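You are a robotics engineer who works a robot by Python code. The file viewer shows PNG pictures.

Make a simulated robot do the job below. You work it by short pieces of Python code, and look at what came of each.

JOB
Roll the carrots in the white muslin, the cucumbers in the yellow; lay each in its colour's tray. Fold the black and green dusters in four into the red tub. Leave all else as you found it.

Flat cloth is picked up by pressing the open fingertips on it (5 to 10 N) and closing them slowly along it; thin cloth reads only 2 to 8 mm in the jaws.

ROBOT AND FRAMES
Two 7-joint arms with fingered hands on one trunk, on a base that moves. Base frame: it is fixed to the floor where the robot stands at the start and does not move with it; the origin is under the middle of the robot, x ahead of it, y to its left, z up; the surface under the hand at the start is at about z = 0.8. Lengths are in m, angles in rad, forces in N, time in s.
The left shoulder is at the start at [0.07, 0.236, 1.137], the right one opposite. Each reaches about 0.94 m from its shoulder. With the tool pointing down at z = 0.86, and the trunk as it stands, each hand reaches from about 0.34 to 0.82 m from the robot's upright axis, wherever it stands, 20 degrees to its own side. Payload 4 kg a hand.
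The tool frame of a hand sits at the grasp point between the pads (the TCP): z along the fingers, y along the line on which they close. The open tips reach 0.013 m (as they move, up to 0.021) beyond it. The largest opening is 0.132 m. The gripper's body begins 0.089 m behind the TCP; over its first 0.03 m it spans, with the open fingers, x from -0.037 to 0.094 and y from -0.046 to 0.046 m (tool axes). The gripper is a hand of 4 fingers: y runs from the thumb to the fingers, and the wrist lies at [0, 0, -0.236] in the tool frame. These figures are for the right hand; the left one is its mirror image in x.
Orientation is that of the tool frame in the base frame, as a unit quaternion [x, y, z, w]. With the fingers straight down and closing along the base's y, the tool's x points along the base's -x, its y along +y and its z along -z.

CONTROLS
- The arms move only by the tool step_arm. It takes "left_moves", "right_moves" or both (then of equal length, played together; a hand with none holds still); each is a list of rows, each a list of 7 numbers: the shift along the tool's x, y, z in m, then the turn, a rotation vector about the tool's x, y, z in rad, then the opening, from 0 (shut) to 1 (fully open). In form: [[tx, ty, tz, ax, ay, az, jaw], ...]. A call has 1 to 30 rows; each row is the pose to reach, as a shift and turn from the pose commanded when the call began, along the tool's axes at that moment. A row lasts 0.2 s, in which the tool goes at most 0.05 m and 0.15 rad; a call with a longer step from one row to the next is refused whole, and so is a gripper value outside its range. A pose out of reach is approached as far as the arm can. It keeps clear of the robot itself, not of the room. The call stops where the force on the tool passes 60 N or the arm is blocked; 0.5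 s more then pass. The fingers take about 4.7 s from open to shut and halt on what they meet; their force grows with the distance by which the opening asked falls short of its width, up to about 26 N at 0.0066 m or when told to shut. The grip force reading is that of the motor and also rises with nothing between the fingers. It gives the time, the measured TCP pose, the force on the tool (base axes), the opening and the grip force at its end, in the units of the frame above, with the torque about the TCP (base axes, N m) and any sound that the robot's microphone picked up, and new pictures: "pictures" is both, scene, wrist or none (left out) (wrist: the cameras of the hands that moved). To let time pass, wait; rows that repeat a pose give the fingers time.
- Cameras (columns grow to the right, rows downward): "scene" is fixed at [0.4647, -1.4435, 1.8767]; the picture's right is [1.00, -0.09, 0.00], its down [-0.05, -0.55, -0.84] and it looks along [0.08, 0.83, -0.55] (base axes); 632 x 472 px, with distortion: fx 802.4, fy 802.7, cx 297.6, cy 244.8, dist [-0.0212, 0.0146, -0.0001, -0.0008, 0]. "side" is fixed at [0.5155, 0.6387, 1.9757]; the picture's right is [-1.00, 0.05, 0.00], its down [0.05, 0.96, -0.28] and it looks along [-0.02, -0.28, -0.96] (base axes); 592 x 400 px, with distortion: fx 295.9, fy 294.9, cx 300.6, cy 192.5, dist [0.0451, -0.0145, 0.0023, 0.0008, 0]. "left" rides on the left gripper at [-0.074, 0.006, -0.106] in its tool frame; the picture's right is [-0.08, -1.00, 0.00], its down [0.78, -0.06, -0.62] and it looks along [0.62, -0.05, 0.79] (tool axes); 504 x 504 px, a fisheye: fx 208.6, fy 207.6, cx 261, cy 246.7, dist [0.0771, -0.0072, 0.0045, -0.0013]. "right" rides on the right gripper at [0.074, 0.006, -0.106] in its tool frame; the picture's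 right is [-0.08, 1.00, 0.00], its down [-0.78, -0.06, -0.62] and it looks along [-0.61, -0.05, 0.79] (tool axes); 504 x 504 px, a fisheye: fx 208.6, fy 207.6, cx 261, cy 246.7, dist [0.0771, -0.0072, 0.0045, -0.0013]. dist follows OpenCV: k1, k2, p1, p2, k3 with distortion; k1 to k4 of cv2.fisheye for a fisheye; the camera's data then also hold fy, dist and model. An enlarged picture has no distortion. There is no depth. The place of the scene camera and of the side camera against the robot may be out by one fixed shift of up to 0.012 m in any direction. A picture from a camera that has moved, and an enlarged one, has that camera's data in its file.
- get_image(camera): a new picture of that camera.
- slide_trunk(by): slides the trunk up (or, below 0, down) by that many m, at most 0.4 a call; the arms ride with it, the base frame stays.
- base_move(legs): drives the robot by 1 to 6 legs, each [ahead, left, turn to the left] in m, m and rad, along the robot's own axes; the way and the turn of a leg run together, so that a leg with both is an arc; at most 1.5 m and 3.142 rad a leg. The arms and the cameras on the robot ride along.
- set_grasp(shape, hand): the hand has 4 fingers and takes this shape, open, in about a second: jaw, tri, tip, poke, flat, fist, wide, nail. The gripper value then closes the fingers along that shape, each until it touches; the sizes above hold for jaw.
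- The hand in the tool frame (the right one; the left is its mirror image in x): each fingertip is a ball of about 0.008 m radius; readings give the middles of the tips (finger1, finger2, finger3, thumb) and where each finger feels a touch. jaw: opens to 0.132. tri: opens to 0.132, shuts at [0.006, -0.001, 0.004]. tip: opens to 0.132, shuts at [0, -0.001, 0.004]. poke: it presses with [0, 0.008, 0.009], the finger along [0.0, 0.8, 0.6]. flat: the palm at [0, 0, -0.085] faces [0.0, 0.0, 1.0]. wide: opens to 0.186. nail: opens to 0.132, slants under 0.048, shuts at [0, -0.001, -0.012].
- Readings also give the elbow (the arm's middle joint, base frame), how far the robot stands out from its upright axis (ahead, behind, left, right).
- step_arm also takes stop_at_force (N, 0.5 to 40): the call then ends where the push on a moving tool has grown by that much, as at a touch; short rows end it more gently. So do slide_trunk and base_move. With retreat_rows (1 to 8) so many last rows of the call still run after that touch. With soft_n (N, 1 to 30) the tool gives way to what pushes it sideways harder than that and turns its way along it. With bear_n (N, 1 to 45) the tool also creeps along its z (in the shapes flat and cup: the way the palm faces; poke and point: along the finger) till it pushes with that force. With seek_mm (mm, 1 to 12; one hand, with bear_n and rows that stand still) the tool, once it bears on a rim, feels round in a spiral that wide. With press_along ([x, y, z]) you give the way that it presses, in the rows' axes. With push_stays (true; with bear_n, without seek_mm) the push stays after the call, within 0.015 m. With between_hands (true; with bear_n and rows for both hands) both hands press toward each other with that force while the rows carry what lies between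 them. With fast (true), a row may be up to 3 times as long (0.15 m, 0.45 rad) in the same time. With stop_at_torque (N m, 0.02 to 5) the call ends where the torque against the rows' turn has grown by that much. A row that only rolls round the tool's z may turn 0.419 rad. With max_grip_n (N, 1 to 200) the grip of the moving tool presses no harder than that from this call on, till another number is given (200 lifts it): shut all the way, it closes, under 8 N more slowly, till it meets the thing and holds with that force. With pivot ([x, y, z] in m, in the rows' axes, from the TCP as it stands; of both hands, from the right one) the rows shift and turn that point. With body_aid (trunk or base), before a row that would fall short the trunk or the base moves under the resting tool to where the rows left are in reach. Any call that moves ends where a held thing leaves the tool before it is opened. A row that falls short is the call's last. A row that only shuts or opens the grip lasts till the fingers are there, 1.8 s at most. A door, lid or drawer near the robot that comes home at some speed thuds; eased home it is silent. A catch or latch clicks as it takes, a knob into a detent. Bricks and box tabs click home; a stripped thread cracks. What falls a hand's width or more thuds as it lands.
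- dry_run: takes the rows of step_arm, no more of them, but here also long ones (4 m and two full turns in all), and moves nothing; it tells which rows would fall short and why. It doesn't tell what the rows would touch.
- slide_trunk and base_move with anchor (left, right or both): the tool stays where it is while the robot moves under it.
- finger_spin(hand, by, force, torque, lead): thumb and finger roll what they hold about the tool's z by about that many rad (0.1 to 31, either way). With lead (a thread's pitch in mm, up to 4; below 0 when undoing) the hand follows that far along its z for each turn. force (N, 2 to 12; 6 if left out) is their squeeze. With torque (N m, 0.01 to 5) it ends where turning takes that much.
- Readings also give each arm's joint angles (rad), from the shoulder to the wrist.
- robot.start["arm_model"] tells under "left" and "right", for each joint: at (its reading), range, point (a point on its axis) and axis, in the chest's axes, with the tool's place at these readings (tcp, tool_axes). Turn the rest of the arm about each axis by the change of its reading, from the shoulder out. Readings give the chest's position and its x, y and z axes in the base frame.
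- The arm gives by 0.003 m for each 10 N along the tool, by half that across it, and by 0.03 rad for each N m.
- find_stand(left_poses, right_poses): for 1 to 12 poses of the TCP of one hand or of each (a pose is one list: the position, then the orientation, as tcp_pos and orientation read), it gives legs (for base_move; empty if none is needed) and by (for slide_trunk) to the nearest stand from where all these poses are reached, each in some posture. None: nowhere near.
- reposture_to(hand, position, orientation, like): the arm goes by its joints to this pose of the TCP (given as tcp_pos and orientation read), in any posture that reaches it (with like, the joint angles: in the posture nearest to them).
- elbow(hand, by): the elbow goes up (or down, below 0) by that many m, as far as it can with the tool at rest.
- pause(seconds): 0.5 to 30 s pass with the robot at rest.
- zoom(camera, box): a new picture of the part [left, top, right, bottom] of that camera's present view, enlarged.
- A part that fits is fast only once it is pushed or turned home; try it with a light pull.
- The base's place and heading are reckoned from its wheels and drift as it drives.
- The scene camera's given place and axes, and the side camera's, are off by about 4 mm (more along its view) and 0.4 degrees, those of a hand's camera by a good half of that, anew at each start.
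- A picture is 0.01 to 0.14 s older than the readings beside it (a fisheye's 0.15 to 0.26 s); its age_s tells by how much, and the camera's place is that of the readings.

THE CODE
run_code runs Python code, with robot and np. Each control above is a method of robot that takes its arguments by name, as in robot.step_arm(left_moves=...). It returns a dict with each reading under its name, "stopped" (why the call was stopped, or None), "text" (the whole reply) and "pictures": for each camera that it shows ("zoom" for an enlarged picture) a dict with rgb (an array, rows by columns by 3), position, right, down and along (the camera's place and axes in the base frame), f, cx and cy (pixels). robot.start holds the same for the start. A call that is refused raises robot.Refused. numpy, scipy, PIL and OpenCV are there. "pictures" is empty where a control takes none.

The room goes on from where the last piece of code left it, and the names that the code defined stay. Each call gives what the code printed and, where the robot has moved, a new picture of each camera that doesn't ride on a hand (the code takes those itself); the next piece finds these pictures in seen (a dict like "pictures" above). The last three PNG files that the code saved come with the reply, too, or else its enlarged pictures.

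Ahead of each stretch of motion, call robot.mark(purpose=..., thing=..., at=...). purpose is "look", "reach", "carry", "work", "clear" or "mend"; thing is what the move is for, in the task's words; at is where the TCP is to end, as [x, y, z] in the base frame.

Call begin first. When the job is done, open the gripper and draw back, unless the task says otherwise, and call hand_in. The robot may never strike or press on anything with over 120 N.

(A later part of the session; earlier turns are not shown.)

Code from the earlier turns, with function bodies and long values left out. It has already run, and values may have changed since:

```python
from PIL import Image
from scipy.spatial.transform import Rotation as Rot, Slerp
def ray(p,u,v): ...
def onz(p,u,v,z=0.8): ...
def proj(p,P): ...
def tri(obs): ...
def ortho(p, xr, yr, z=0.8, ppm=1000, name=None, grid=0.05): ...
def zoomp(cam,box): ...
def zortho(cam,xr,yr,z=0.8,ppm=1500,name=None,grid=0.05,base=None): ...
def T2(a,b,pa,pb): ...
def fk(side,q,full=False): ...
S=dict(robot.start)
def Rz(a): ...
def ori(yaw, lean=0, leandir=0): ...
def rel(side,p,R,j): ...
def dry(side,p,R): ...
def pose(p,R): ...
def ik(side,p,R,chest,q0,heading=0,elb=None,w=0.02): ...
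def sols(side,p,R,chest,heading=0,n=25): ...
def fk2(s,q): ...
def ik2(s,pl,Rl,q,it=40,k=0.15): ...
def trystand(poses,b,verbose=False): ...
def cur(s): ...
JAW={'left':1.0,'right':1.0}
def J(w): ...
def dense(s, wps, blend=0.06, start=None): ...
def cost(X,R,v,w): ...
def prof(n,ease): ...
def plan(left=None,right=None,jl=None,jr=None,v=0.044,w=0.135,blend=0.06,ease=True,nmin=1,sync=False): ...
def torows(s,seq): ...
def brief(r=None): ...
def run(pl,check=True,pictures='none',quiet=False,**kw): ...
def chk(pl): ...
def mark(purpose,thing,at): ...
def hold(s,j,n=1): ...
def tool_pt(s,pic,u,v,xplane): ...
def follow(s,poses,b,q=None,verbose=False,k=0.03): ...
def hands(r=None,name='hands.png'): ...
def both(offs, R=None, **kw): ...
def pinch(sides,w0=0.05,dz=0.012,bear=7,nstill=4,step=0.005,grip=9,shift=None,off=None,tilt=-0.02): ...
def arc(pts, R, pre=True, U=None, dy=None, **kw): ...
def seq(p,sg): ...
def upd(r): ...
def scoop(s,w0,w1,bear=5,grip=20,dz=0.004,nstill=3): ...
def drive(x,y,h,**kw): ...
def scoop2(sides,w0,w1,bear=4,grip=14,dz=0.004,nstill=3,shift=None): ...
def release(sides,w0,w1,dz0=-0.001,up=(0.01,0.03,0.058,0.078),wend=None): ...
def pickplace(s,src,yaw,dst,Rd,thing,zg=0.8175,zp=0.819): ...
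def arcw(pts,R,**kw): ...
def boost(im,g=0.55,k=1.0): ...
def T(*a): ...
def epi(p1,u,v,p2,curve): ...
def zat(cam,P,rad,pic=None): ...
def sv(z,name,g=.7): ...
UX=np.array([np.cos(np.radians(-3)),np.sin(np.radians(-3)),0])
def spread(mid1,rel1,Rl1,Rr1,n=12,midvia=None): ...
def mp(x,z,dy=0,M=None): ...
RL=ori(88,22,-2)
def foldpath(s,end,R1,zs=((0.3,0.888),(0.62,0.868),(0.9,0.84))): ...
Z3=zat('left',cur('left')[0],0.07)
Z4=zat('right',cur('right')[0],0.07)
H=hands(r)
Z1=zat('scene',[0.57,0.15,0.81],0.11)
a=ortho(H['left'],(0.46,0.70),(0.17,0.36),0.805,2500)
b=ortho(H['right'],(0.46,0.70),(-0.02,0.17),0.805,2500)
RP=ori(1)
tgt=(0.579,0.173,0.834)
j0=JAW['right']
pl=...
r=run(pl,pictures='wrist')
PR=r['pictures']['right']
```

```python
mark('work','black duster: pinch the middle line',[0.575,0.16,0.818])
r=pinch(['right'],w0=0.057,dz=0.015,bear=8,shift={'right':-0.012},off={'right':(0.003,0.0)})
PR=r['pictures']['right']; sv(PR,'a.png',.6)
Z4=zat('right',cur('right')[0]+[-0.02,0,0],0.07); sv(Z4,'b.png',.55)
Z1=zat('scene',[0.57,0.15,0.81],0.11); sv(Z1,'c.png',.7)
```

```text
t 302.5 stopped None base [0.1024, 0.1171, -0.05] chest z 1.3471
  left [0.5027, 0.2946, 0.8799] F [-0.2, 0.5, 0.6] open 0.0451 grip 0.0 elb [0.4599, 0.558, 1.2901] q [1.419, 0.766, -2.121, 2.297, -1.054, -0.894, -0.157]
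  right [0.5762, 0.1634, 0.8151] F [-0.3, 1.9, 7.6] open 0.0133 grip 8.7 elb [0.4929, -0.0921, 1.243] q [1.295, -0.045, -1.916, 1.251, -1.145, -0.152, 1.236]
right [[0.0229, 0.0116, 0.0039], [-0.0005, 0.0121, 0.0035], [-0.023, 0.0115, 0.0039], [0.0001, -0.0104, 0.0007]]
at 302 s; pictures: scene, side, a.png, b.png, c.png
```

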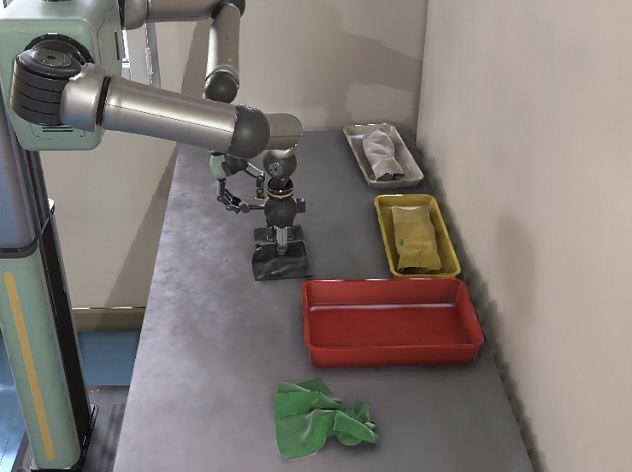

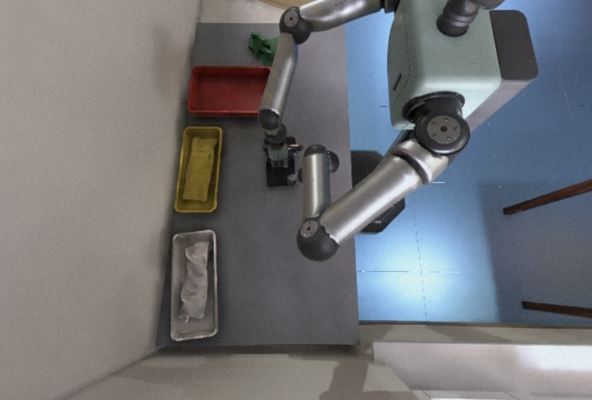

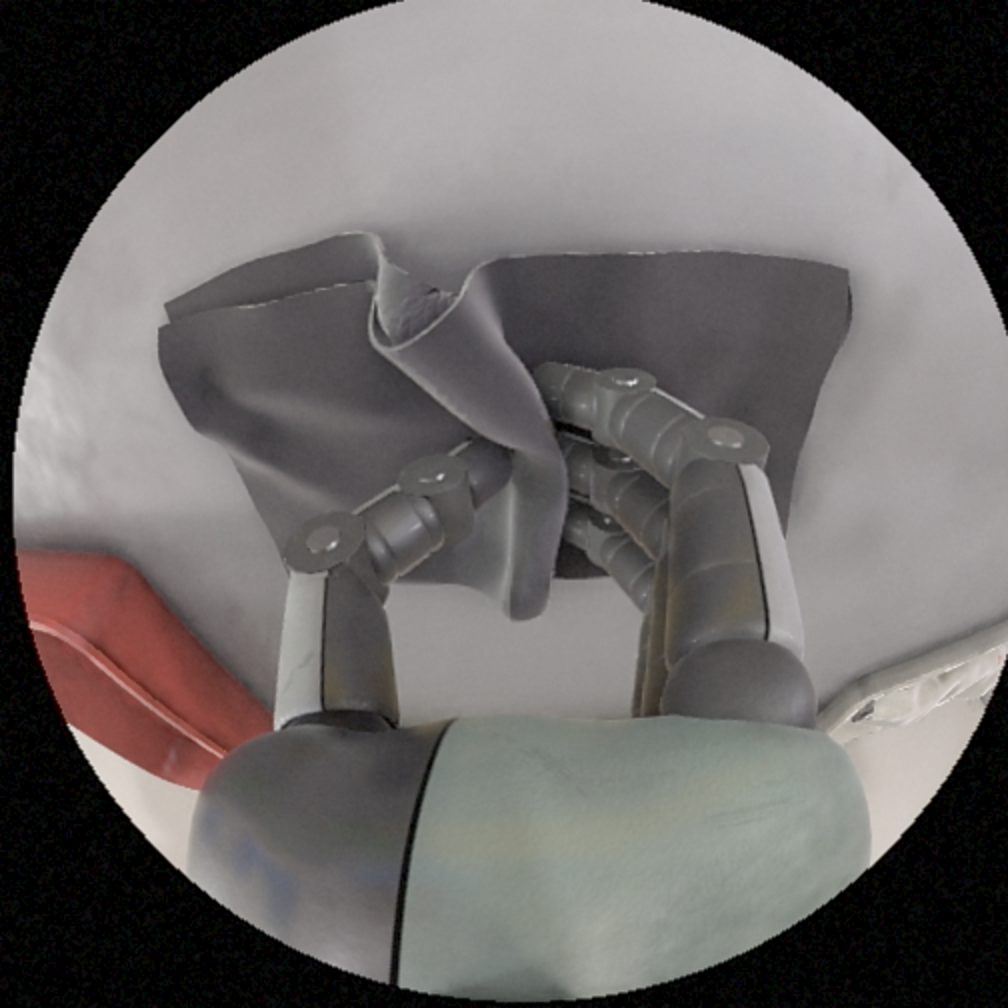

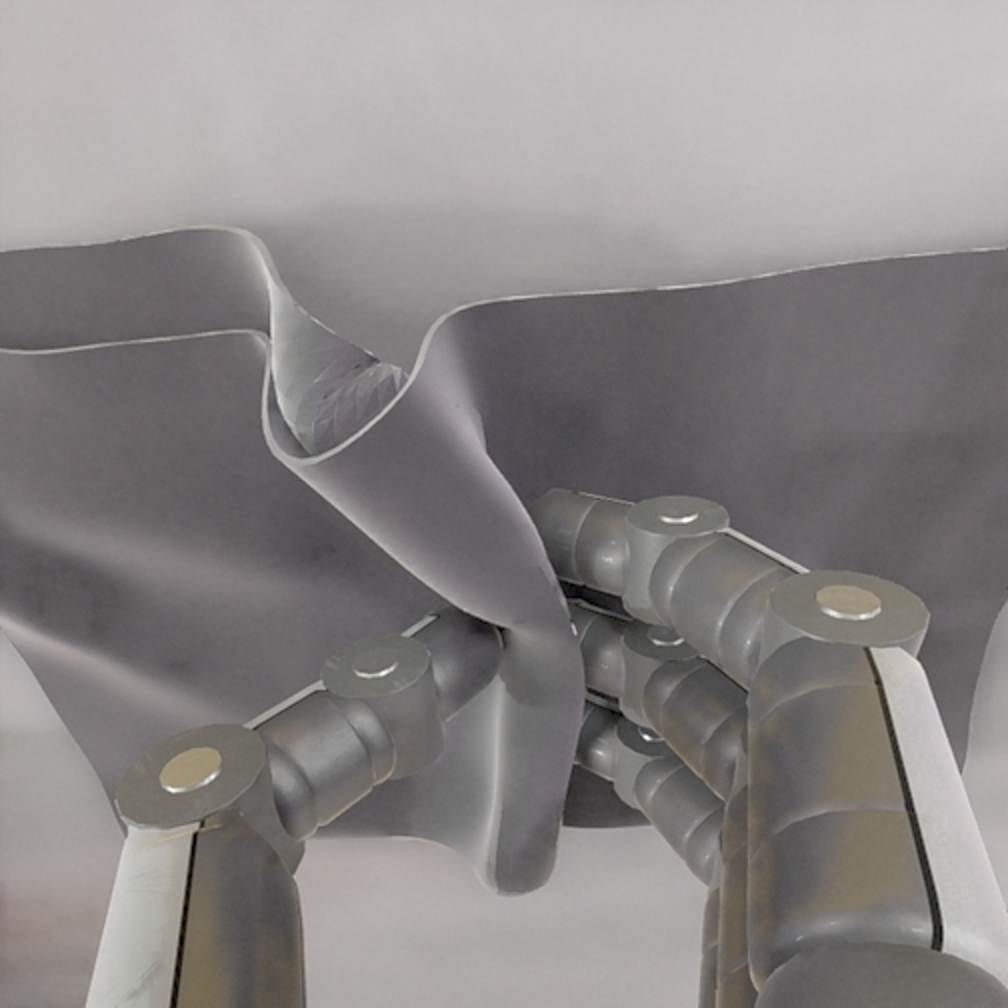

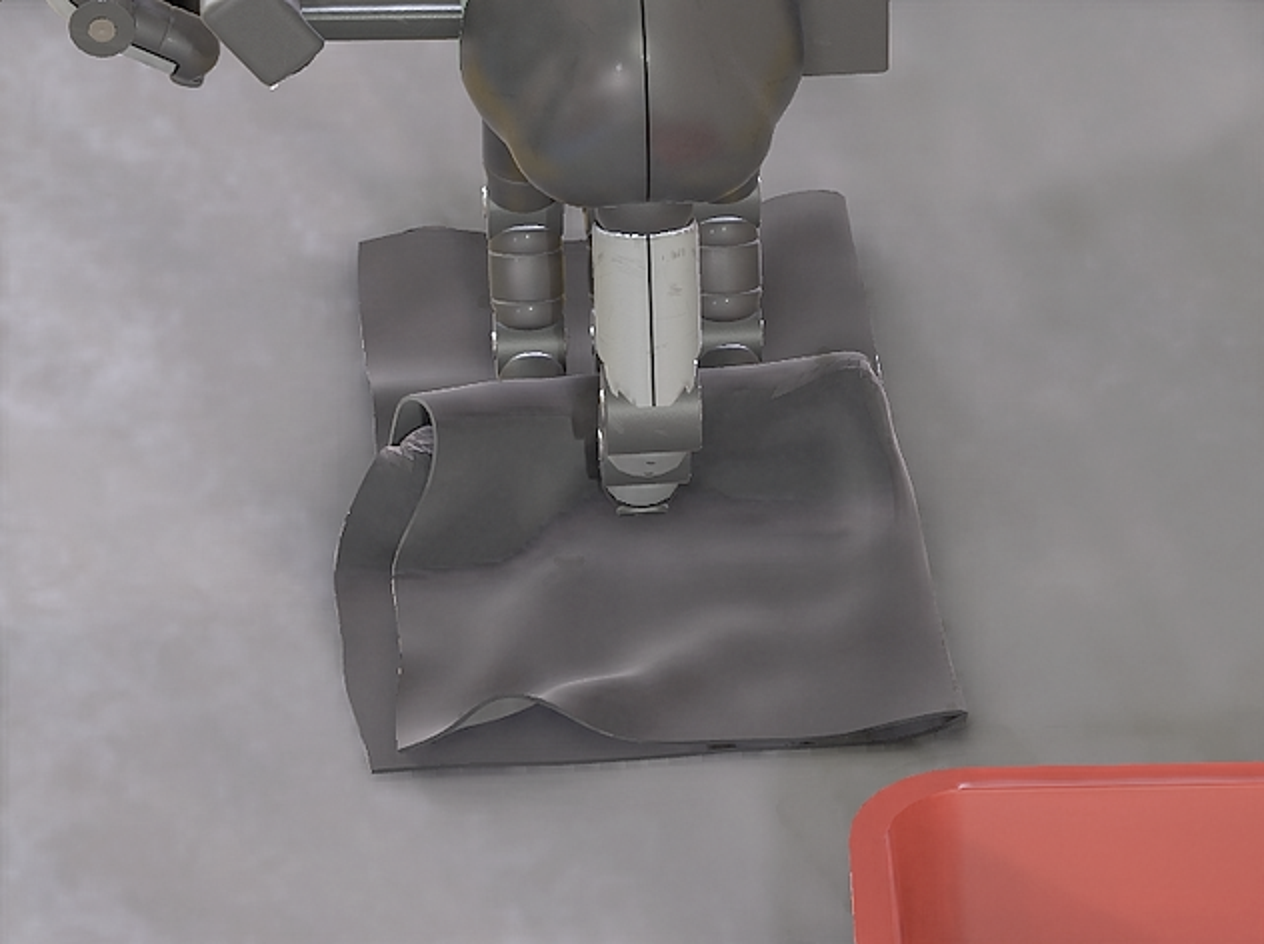

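```python
RT=ori(86.5,32,-3.5)
mark('carry','black duster',[0.905,-0.175,0.99])
p,R0=cur('right')
way=[((0.578,0.16,0.93),ori(8)),((0.66,0.06,1.01),ori(45,8,-3)),((0.82,-0.13,1.01),ori(82,26,-3.5)),((0.905,-0.175,0.99),RT)]
pl=plan(right=way,v=0.036,blend=0.07)
pl['right']=[(p+[0,0,0.002],R0,0.0),(p+[0,0,0.004],R0,0.0)]+pl['right']; print(len(pl['right']))
print(follow('right',way+[((0.91,-0.175,0.93),RT),((0.79,-0.168,0.825),ori(86.5,22,-3.5))],(0.1024,0.117,1.345,-2.9)))
r=run(pl,pictures='wrist')
PR=r['pictures']['right']; sv(PR,'a.png',.6)
Z1=zat('scene',[0.88,-0.175,0.91],0.13); sv(Z1,'c.png',.7)
```

```text
21
(np.float64(0.2480982094406483), np.float64(-0.09654430025725973))
t 307.7 stopped None base [0.1024, 0.1171, -0.05] chest z 1.3456
  left [0.5033, 0.2939, 0.8797] F [-0.1, 0.7, 0.5] open 0.0451 grip 0.2 elb [0.4601, 0.5591, 1.2899] q [1.421, 0.77, -2.121, 2.302, -1.059, -0.894, -0.152]
  right [0.9045, -0.1783, 0.9864] F [0.0, 0.2, -0.5] open 0.0048 grip 8.4 elb [0.4831, -0.2551, 1.3551] q [1.648, 0.422, -2.128, 1.007, -0.71, -0.031, -0.853]
at 308 s; pictures: scene, side, a.png, c.png
```

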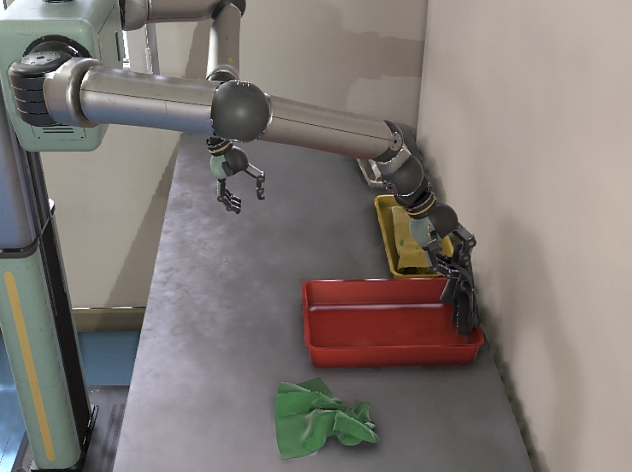

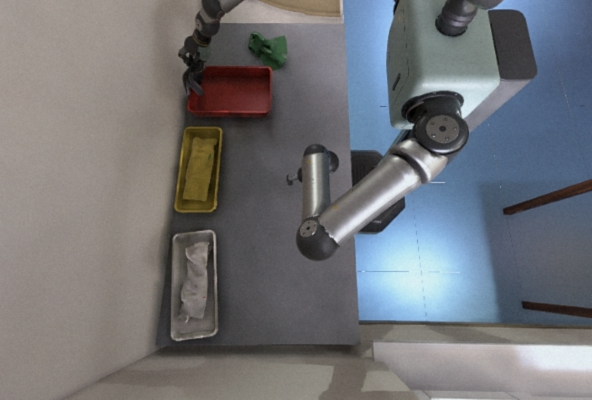

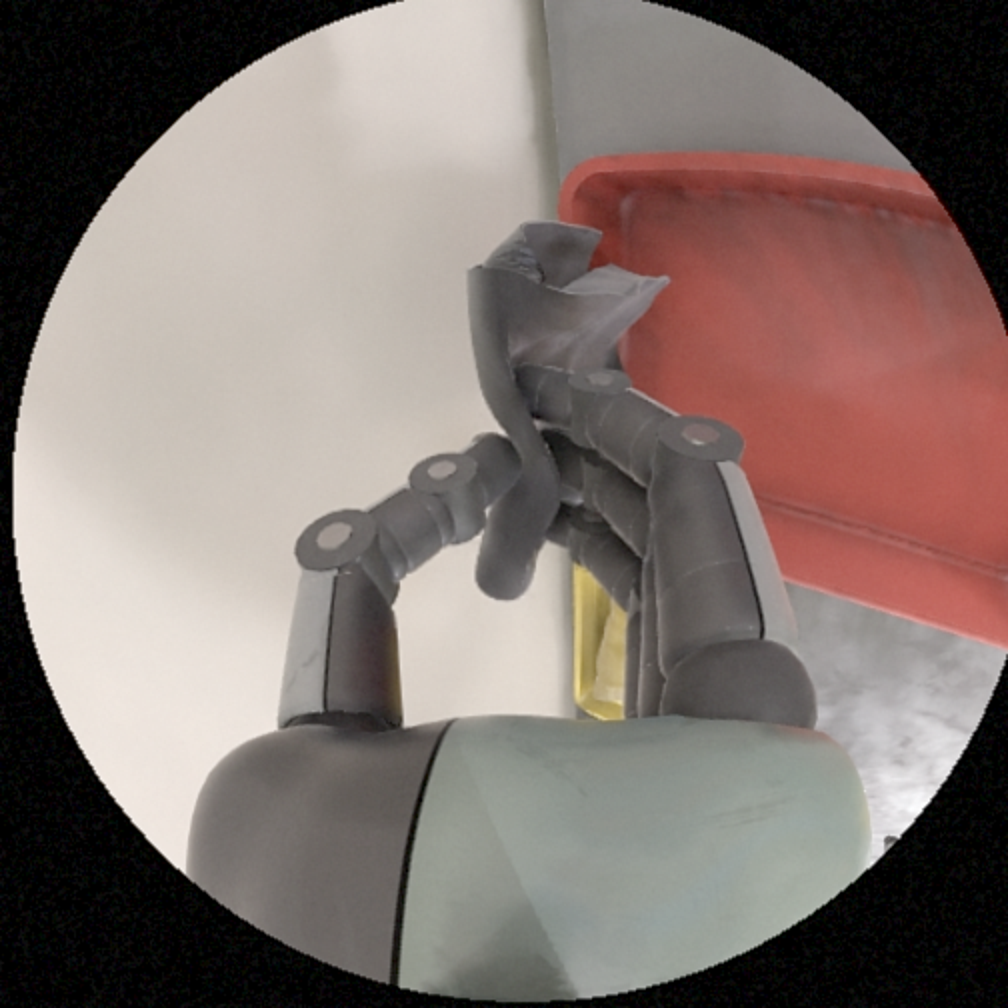

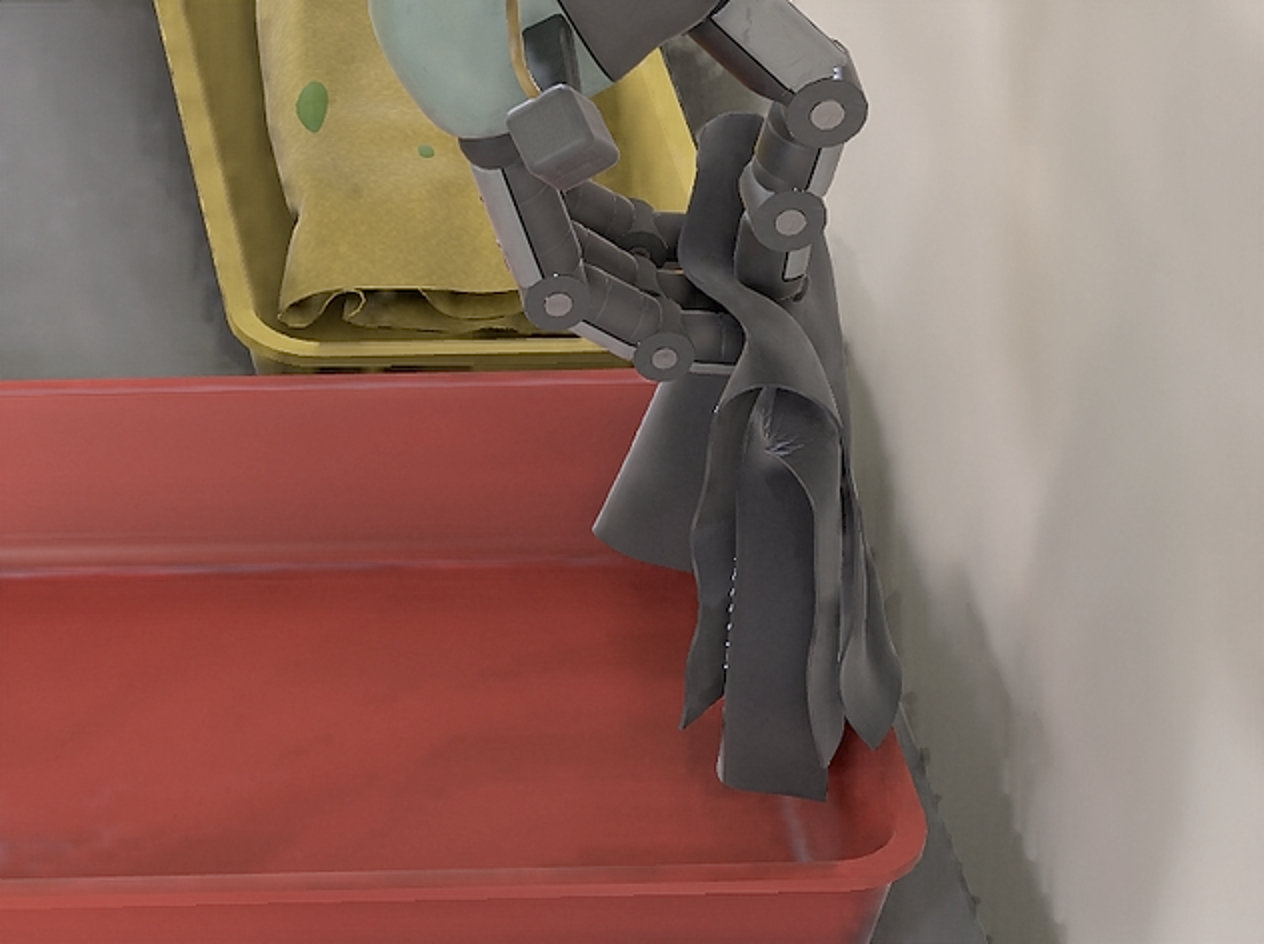

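```python
Z2=zat('side',[0.90,-0.175,0.91],0.11); sv(Z2,'a.png',.6)
PR=robot.get_image(camera='right')['pictures']['right']
ortho(PR,(0.58,1.0),(-0.34,0.0),0.862,2000,'b.png')
Z4=zat('right',[0.91,-0.2,0.90],0.08); sv(Z4,'c.png',.6)
```

```text
at 308 s; pictures: a.png, b.png, c.png
```

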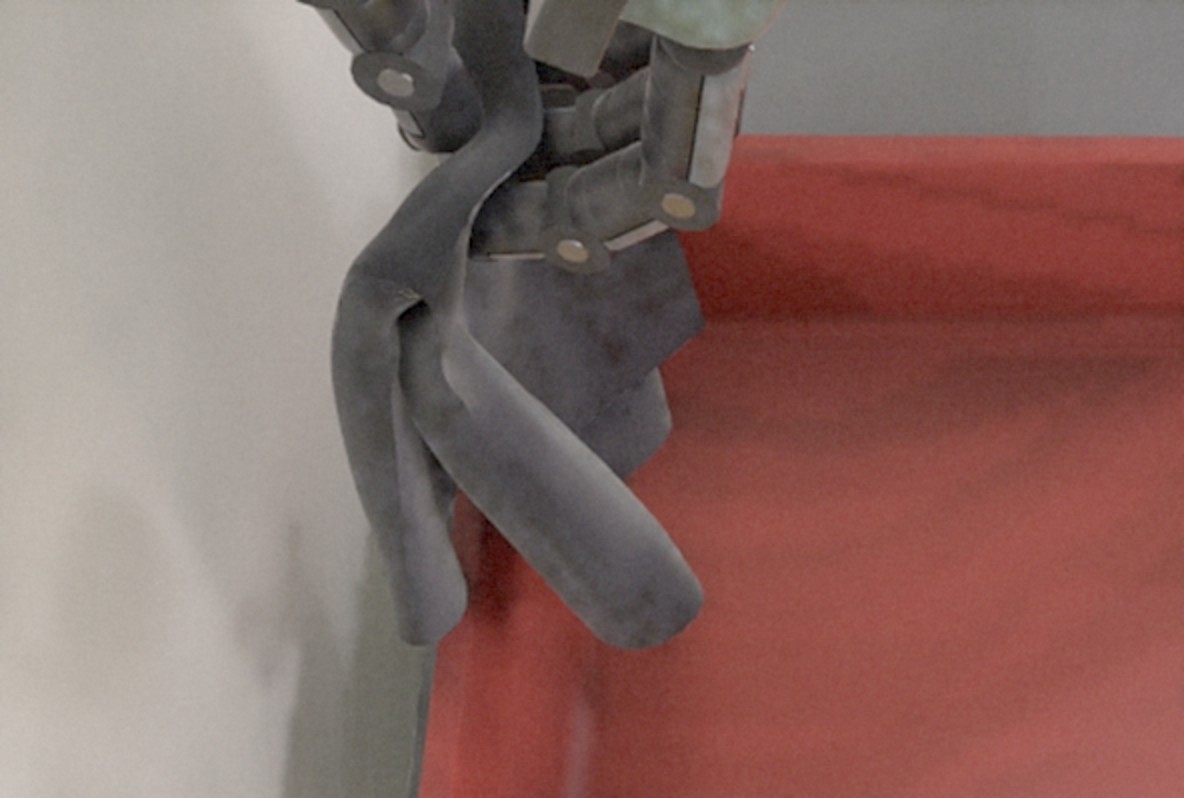

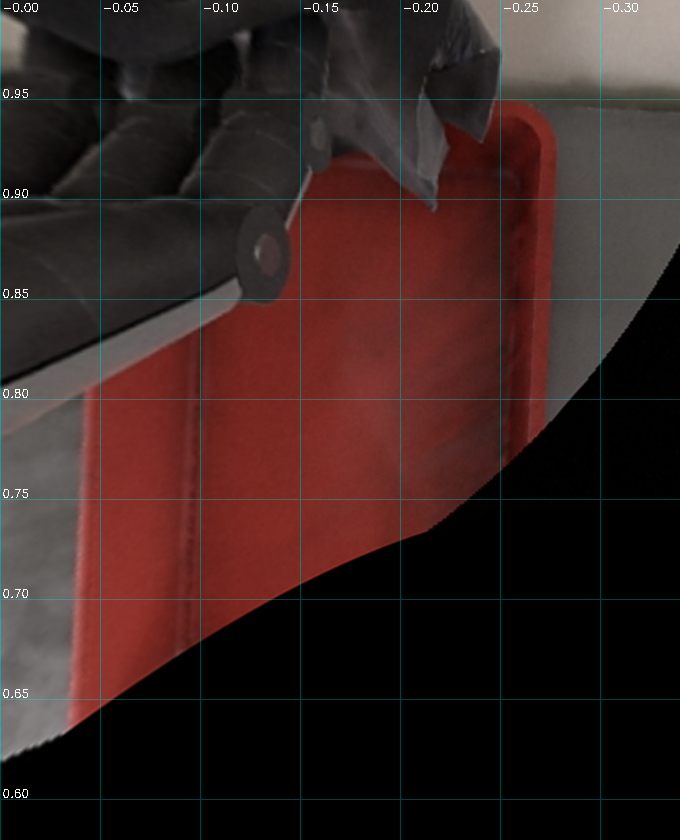

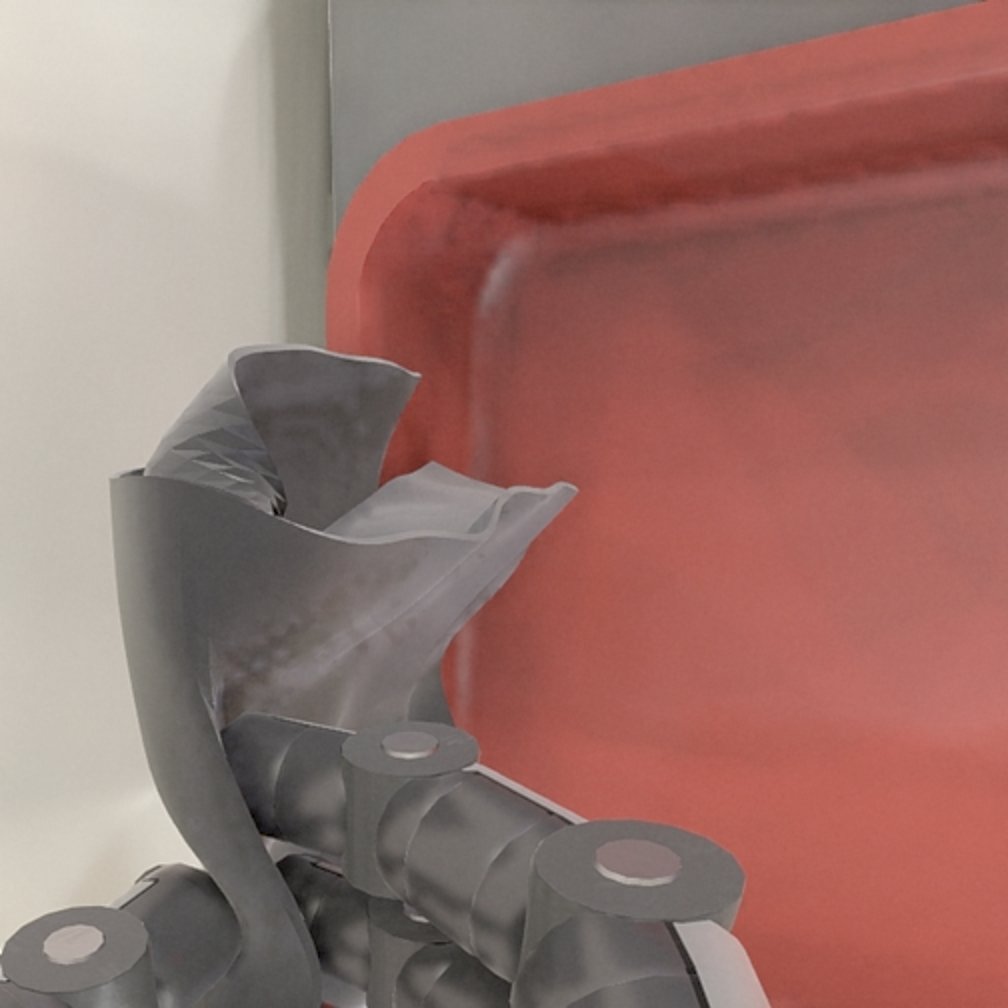

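```python
RT2=ori(86.5,26,-3.5)
mark('carry','black duster',[0.792,-0.158,0.829])
way=[((0.893,-0.168,0.955),RT),((0.89,-0.164,0.918),RT),((0.852,-0.162,0.892),RT),((0.815,-0.159,0.858),ori(86.5,29,-3.5)),((0.792,-0.158,0.829),RT2)]
pl=plan(right=way,v=0.022,blend=0.02); print(len(pl['right']))
r=run(pl,pictures='wrist')
PR=r['pictures']['right']; sv(PR,'a.png',.6)
Z1=zat('scene',[0.84,-0.165,0.83],0.10); sv(Z1,'c.png',.7)
Z2=zat('side',[0.84,-0.165,0.83],0.11); sv(Z2,'b.png',.6)
```

```text
11
t 310.7 stopped None base [0.1024, 0.1171, -0.05] chest z 1.3456
  left [0.5033, 0.2939, 0.8798] F [-0.1, 0.8, 0.5] open 0.0451 grip 0.0 elb [0.4601, 0.5591, 1.2899] q [1.421, 0.77, -2.121, 2.302, -1.059, -0.892, -0.154]
  right [0.7908, -0.1572, 0.8295] F [0.0, -0.2, -0.5] open 0.0048 grip 8.6 elb [0.466, -0.2792, 1.2848] q [1.429, 0.501, -2.147, 1.23, -0.604, -0.25, -0.791]
at 311 s; pictures: scene, side, a.png, c.png, b.png
```

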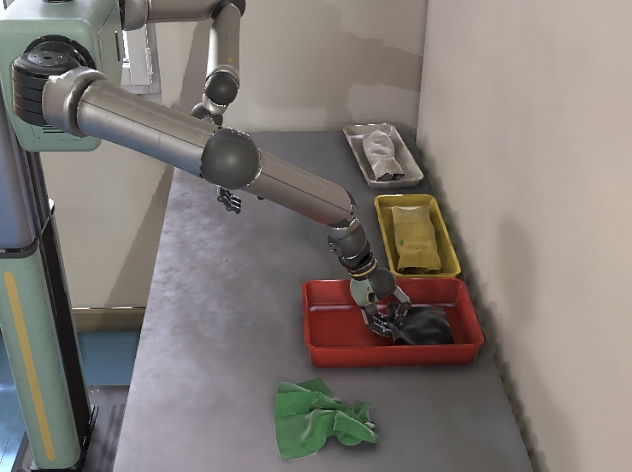

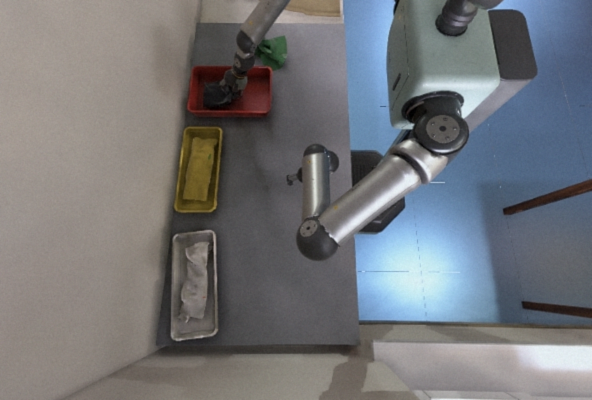

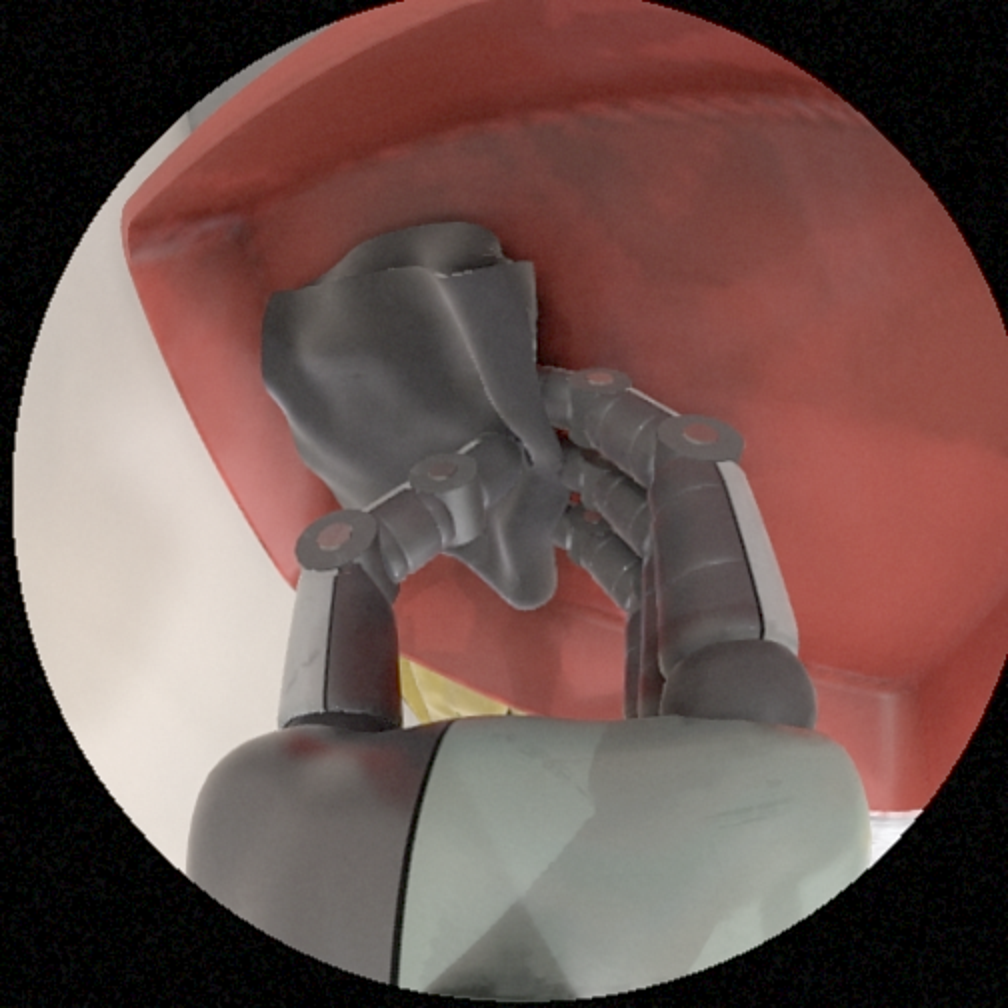

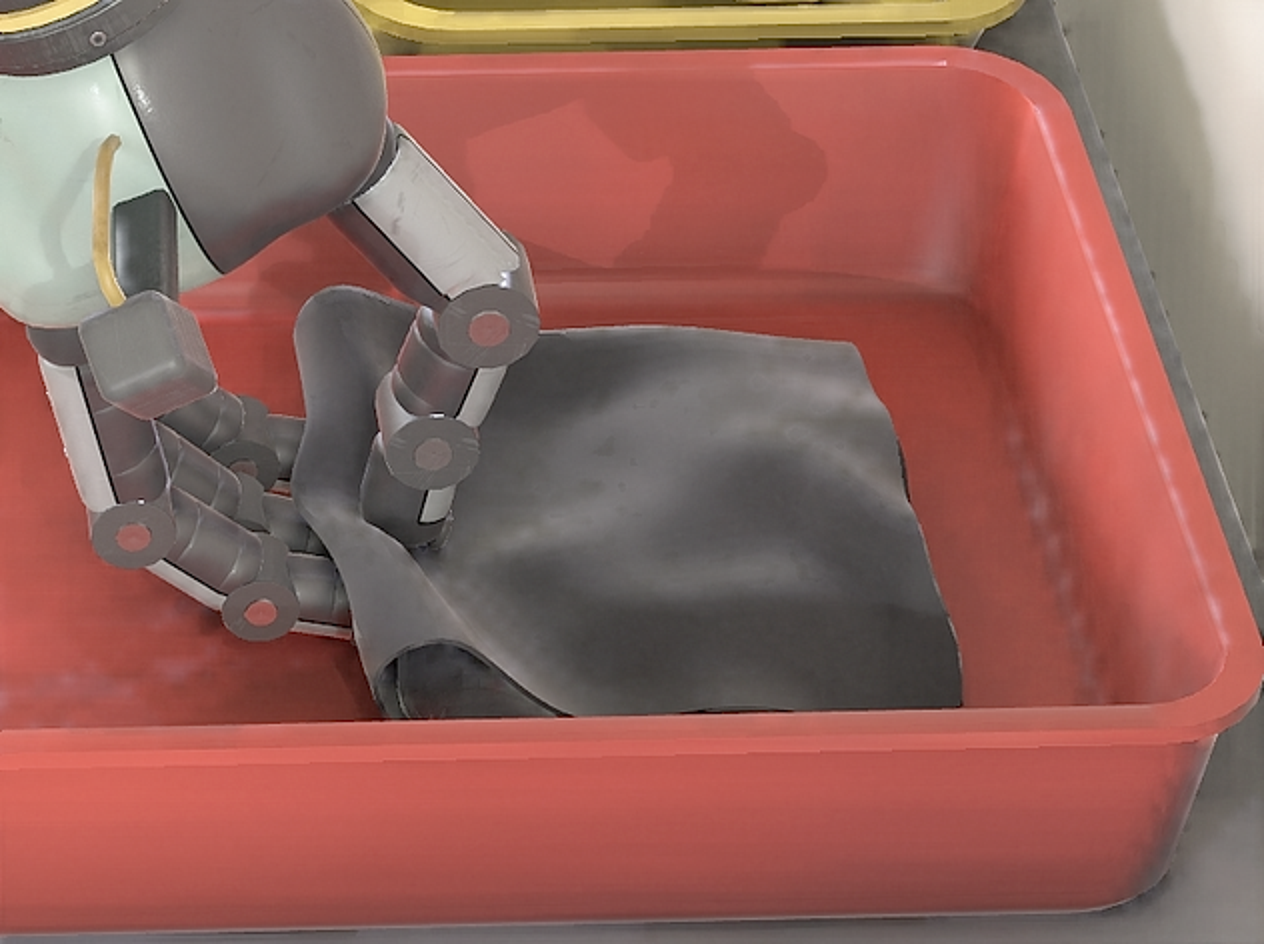

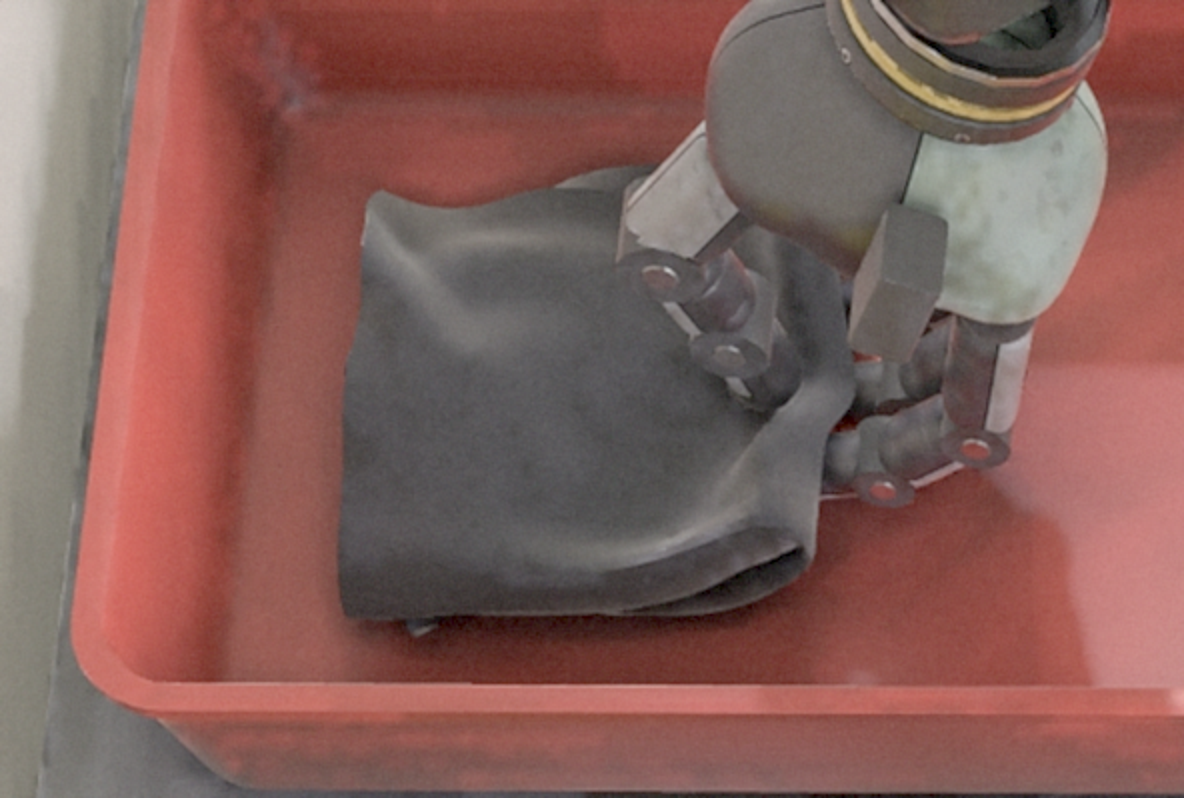

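```python
mark('clear','black duster',[0.745,-0.16,0.90])
p,R=cur('right'); rows=[]
for w,dx,dz in[(0.008,-0.002,0),(0.0135,-0.005,0),(0.019,-0.008,0.0005),(0.0245,-0.012,0.001),(0.03,-0.016,0.003),(0.0355,-0.021,0.008),(0.041,-0.028,0.022),(0.046,-0.038,0.048),(0.048,-0.047,0.072)]:
    rows.append((p+UX*dx+[0,0,dz],R,J(w)))
r=run({'right':rows},pictures='wrist')
PR=r['pictures']['right']; sv(PR,'a.png',.6)
Z1=zat('scene',[0.84,-0.165,0.83],0.10); sv(Z1,'c.png',.7)
Z2=zat('side',[0.84,-0.165,0.83],0.11); sv(Z2,'b.png',.6)
```

```text
t 313.1 stopped None base [0.1024, 0.1171, -0.05] chest z 1.3482
  left [0.5029, 0.294, 0.8798] F [-0.4, 0.5, 0.5] open 0.0451 grip 0.0 elb [0.4599, 0.559, 1.2912] q [1.415, 0.77, -2.122, 2.295, -1.047, -0.895, -0.166]
  right [0.7442, -0.1553, 0.9026] F [0.2, -0.7, -0.5] open 0.0428 grip 0.1 elb [0.4429, -0.326, 1.3371] q [1.588, 0.658, -2.124, 1.581, -0.747, -0.358, -0.686]
at 313 s; pictures: scene, side, a.png, c.png, b.png
```

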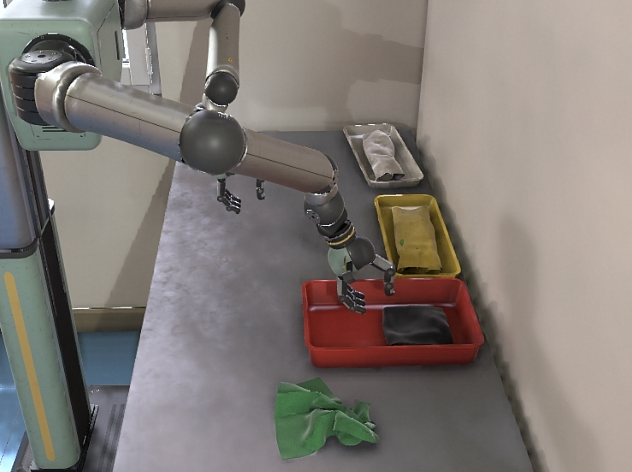

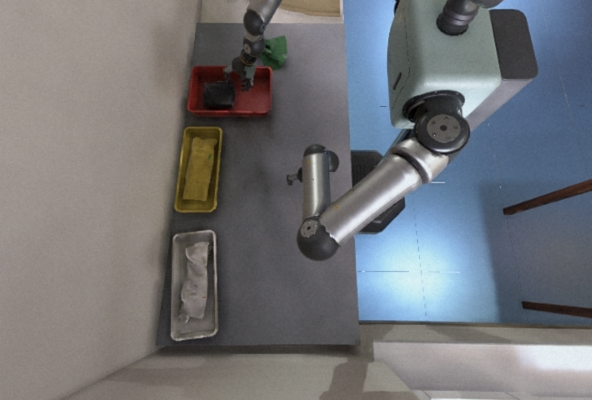

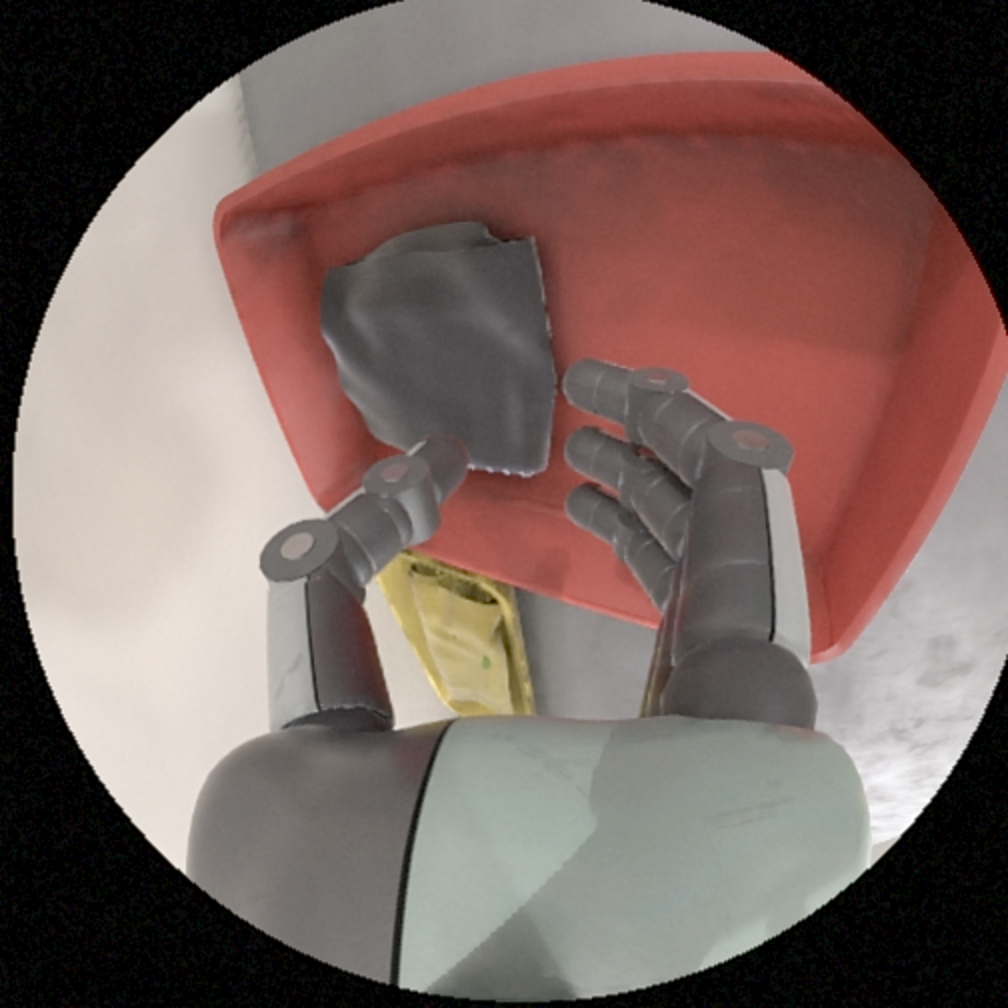

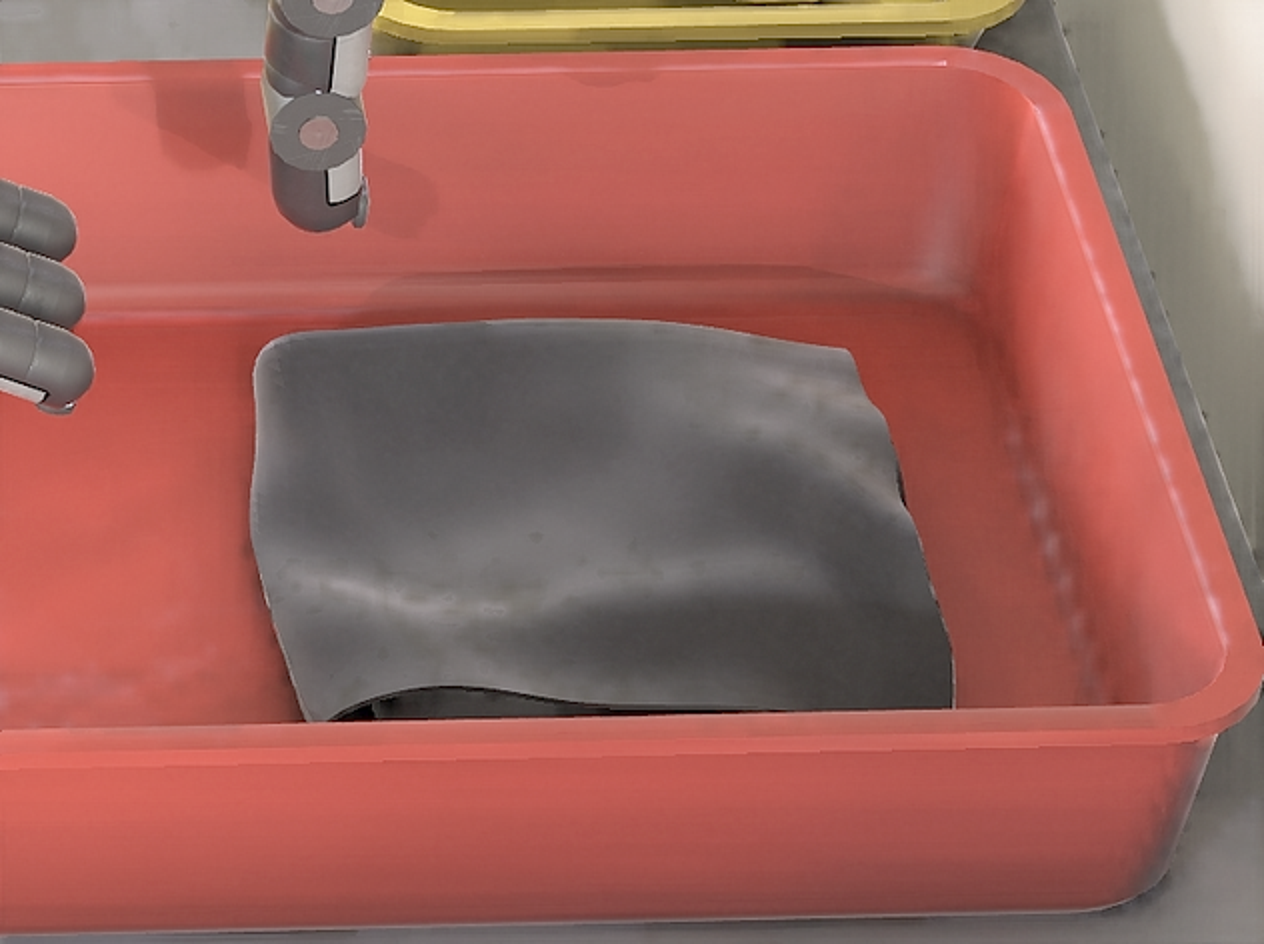

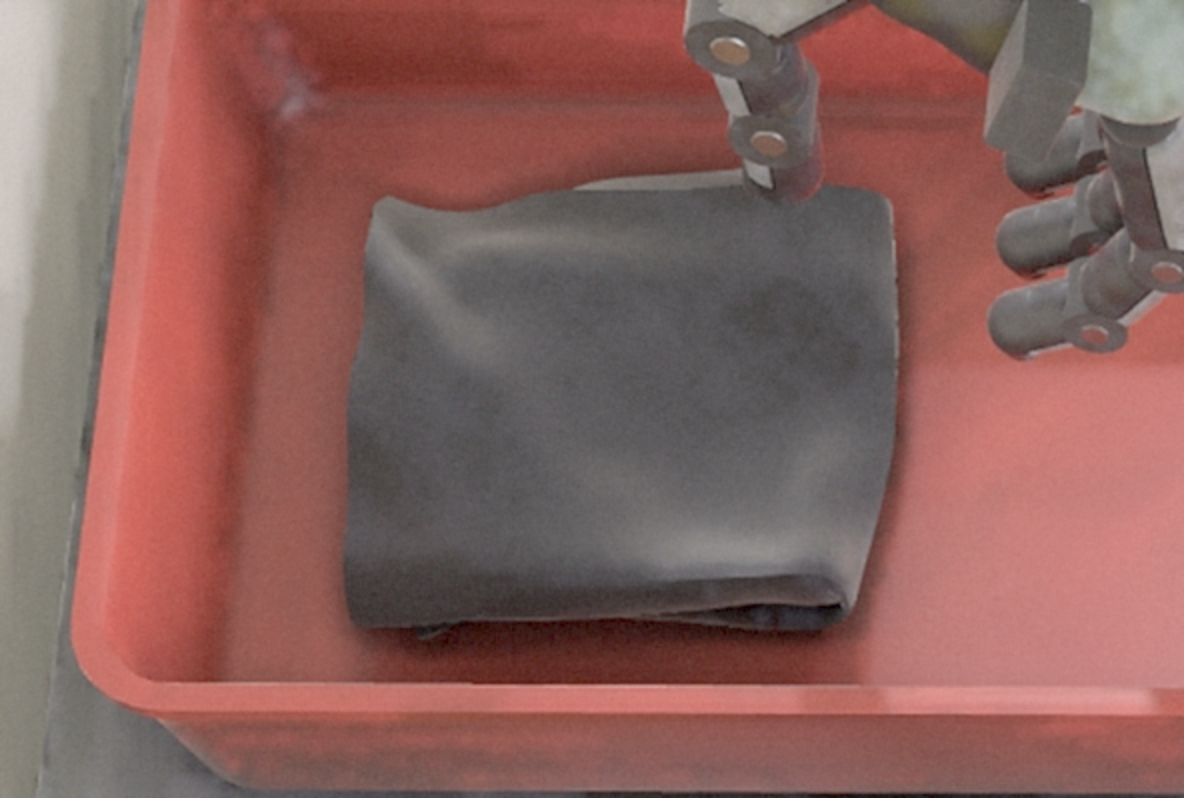

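```python
ZG1=zat('scene',[0.66,-0.43,0.825],0.055); sv(ZG1,'a.png',.8)
ZG2=zat('scene',[0.55,-0.46,0.81],0.055); sv(ZG2,'b.png',.8)
ZG3=zoomp('side',[244,26,292,62]); sv(ZG3,'c.png',.8)
```

```text
at 313 s; pictures: a.png, b.png, c.png
```

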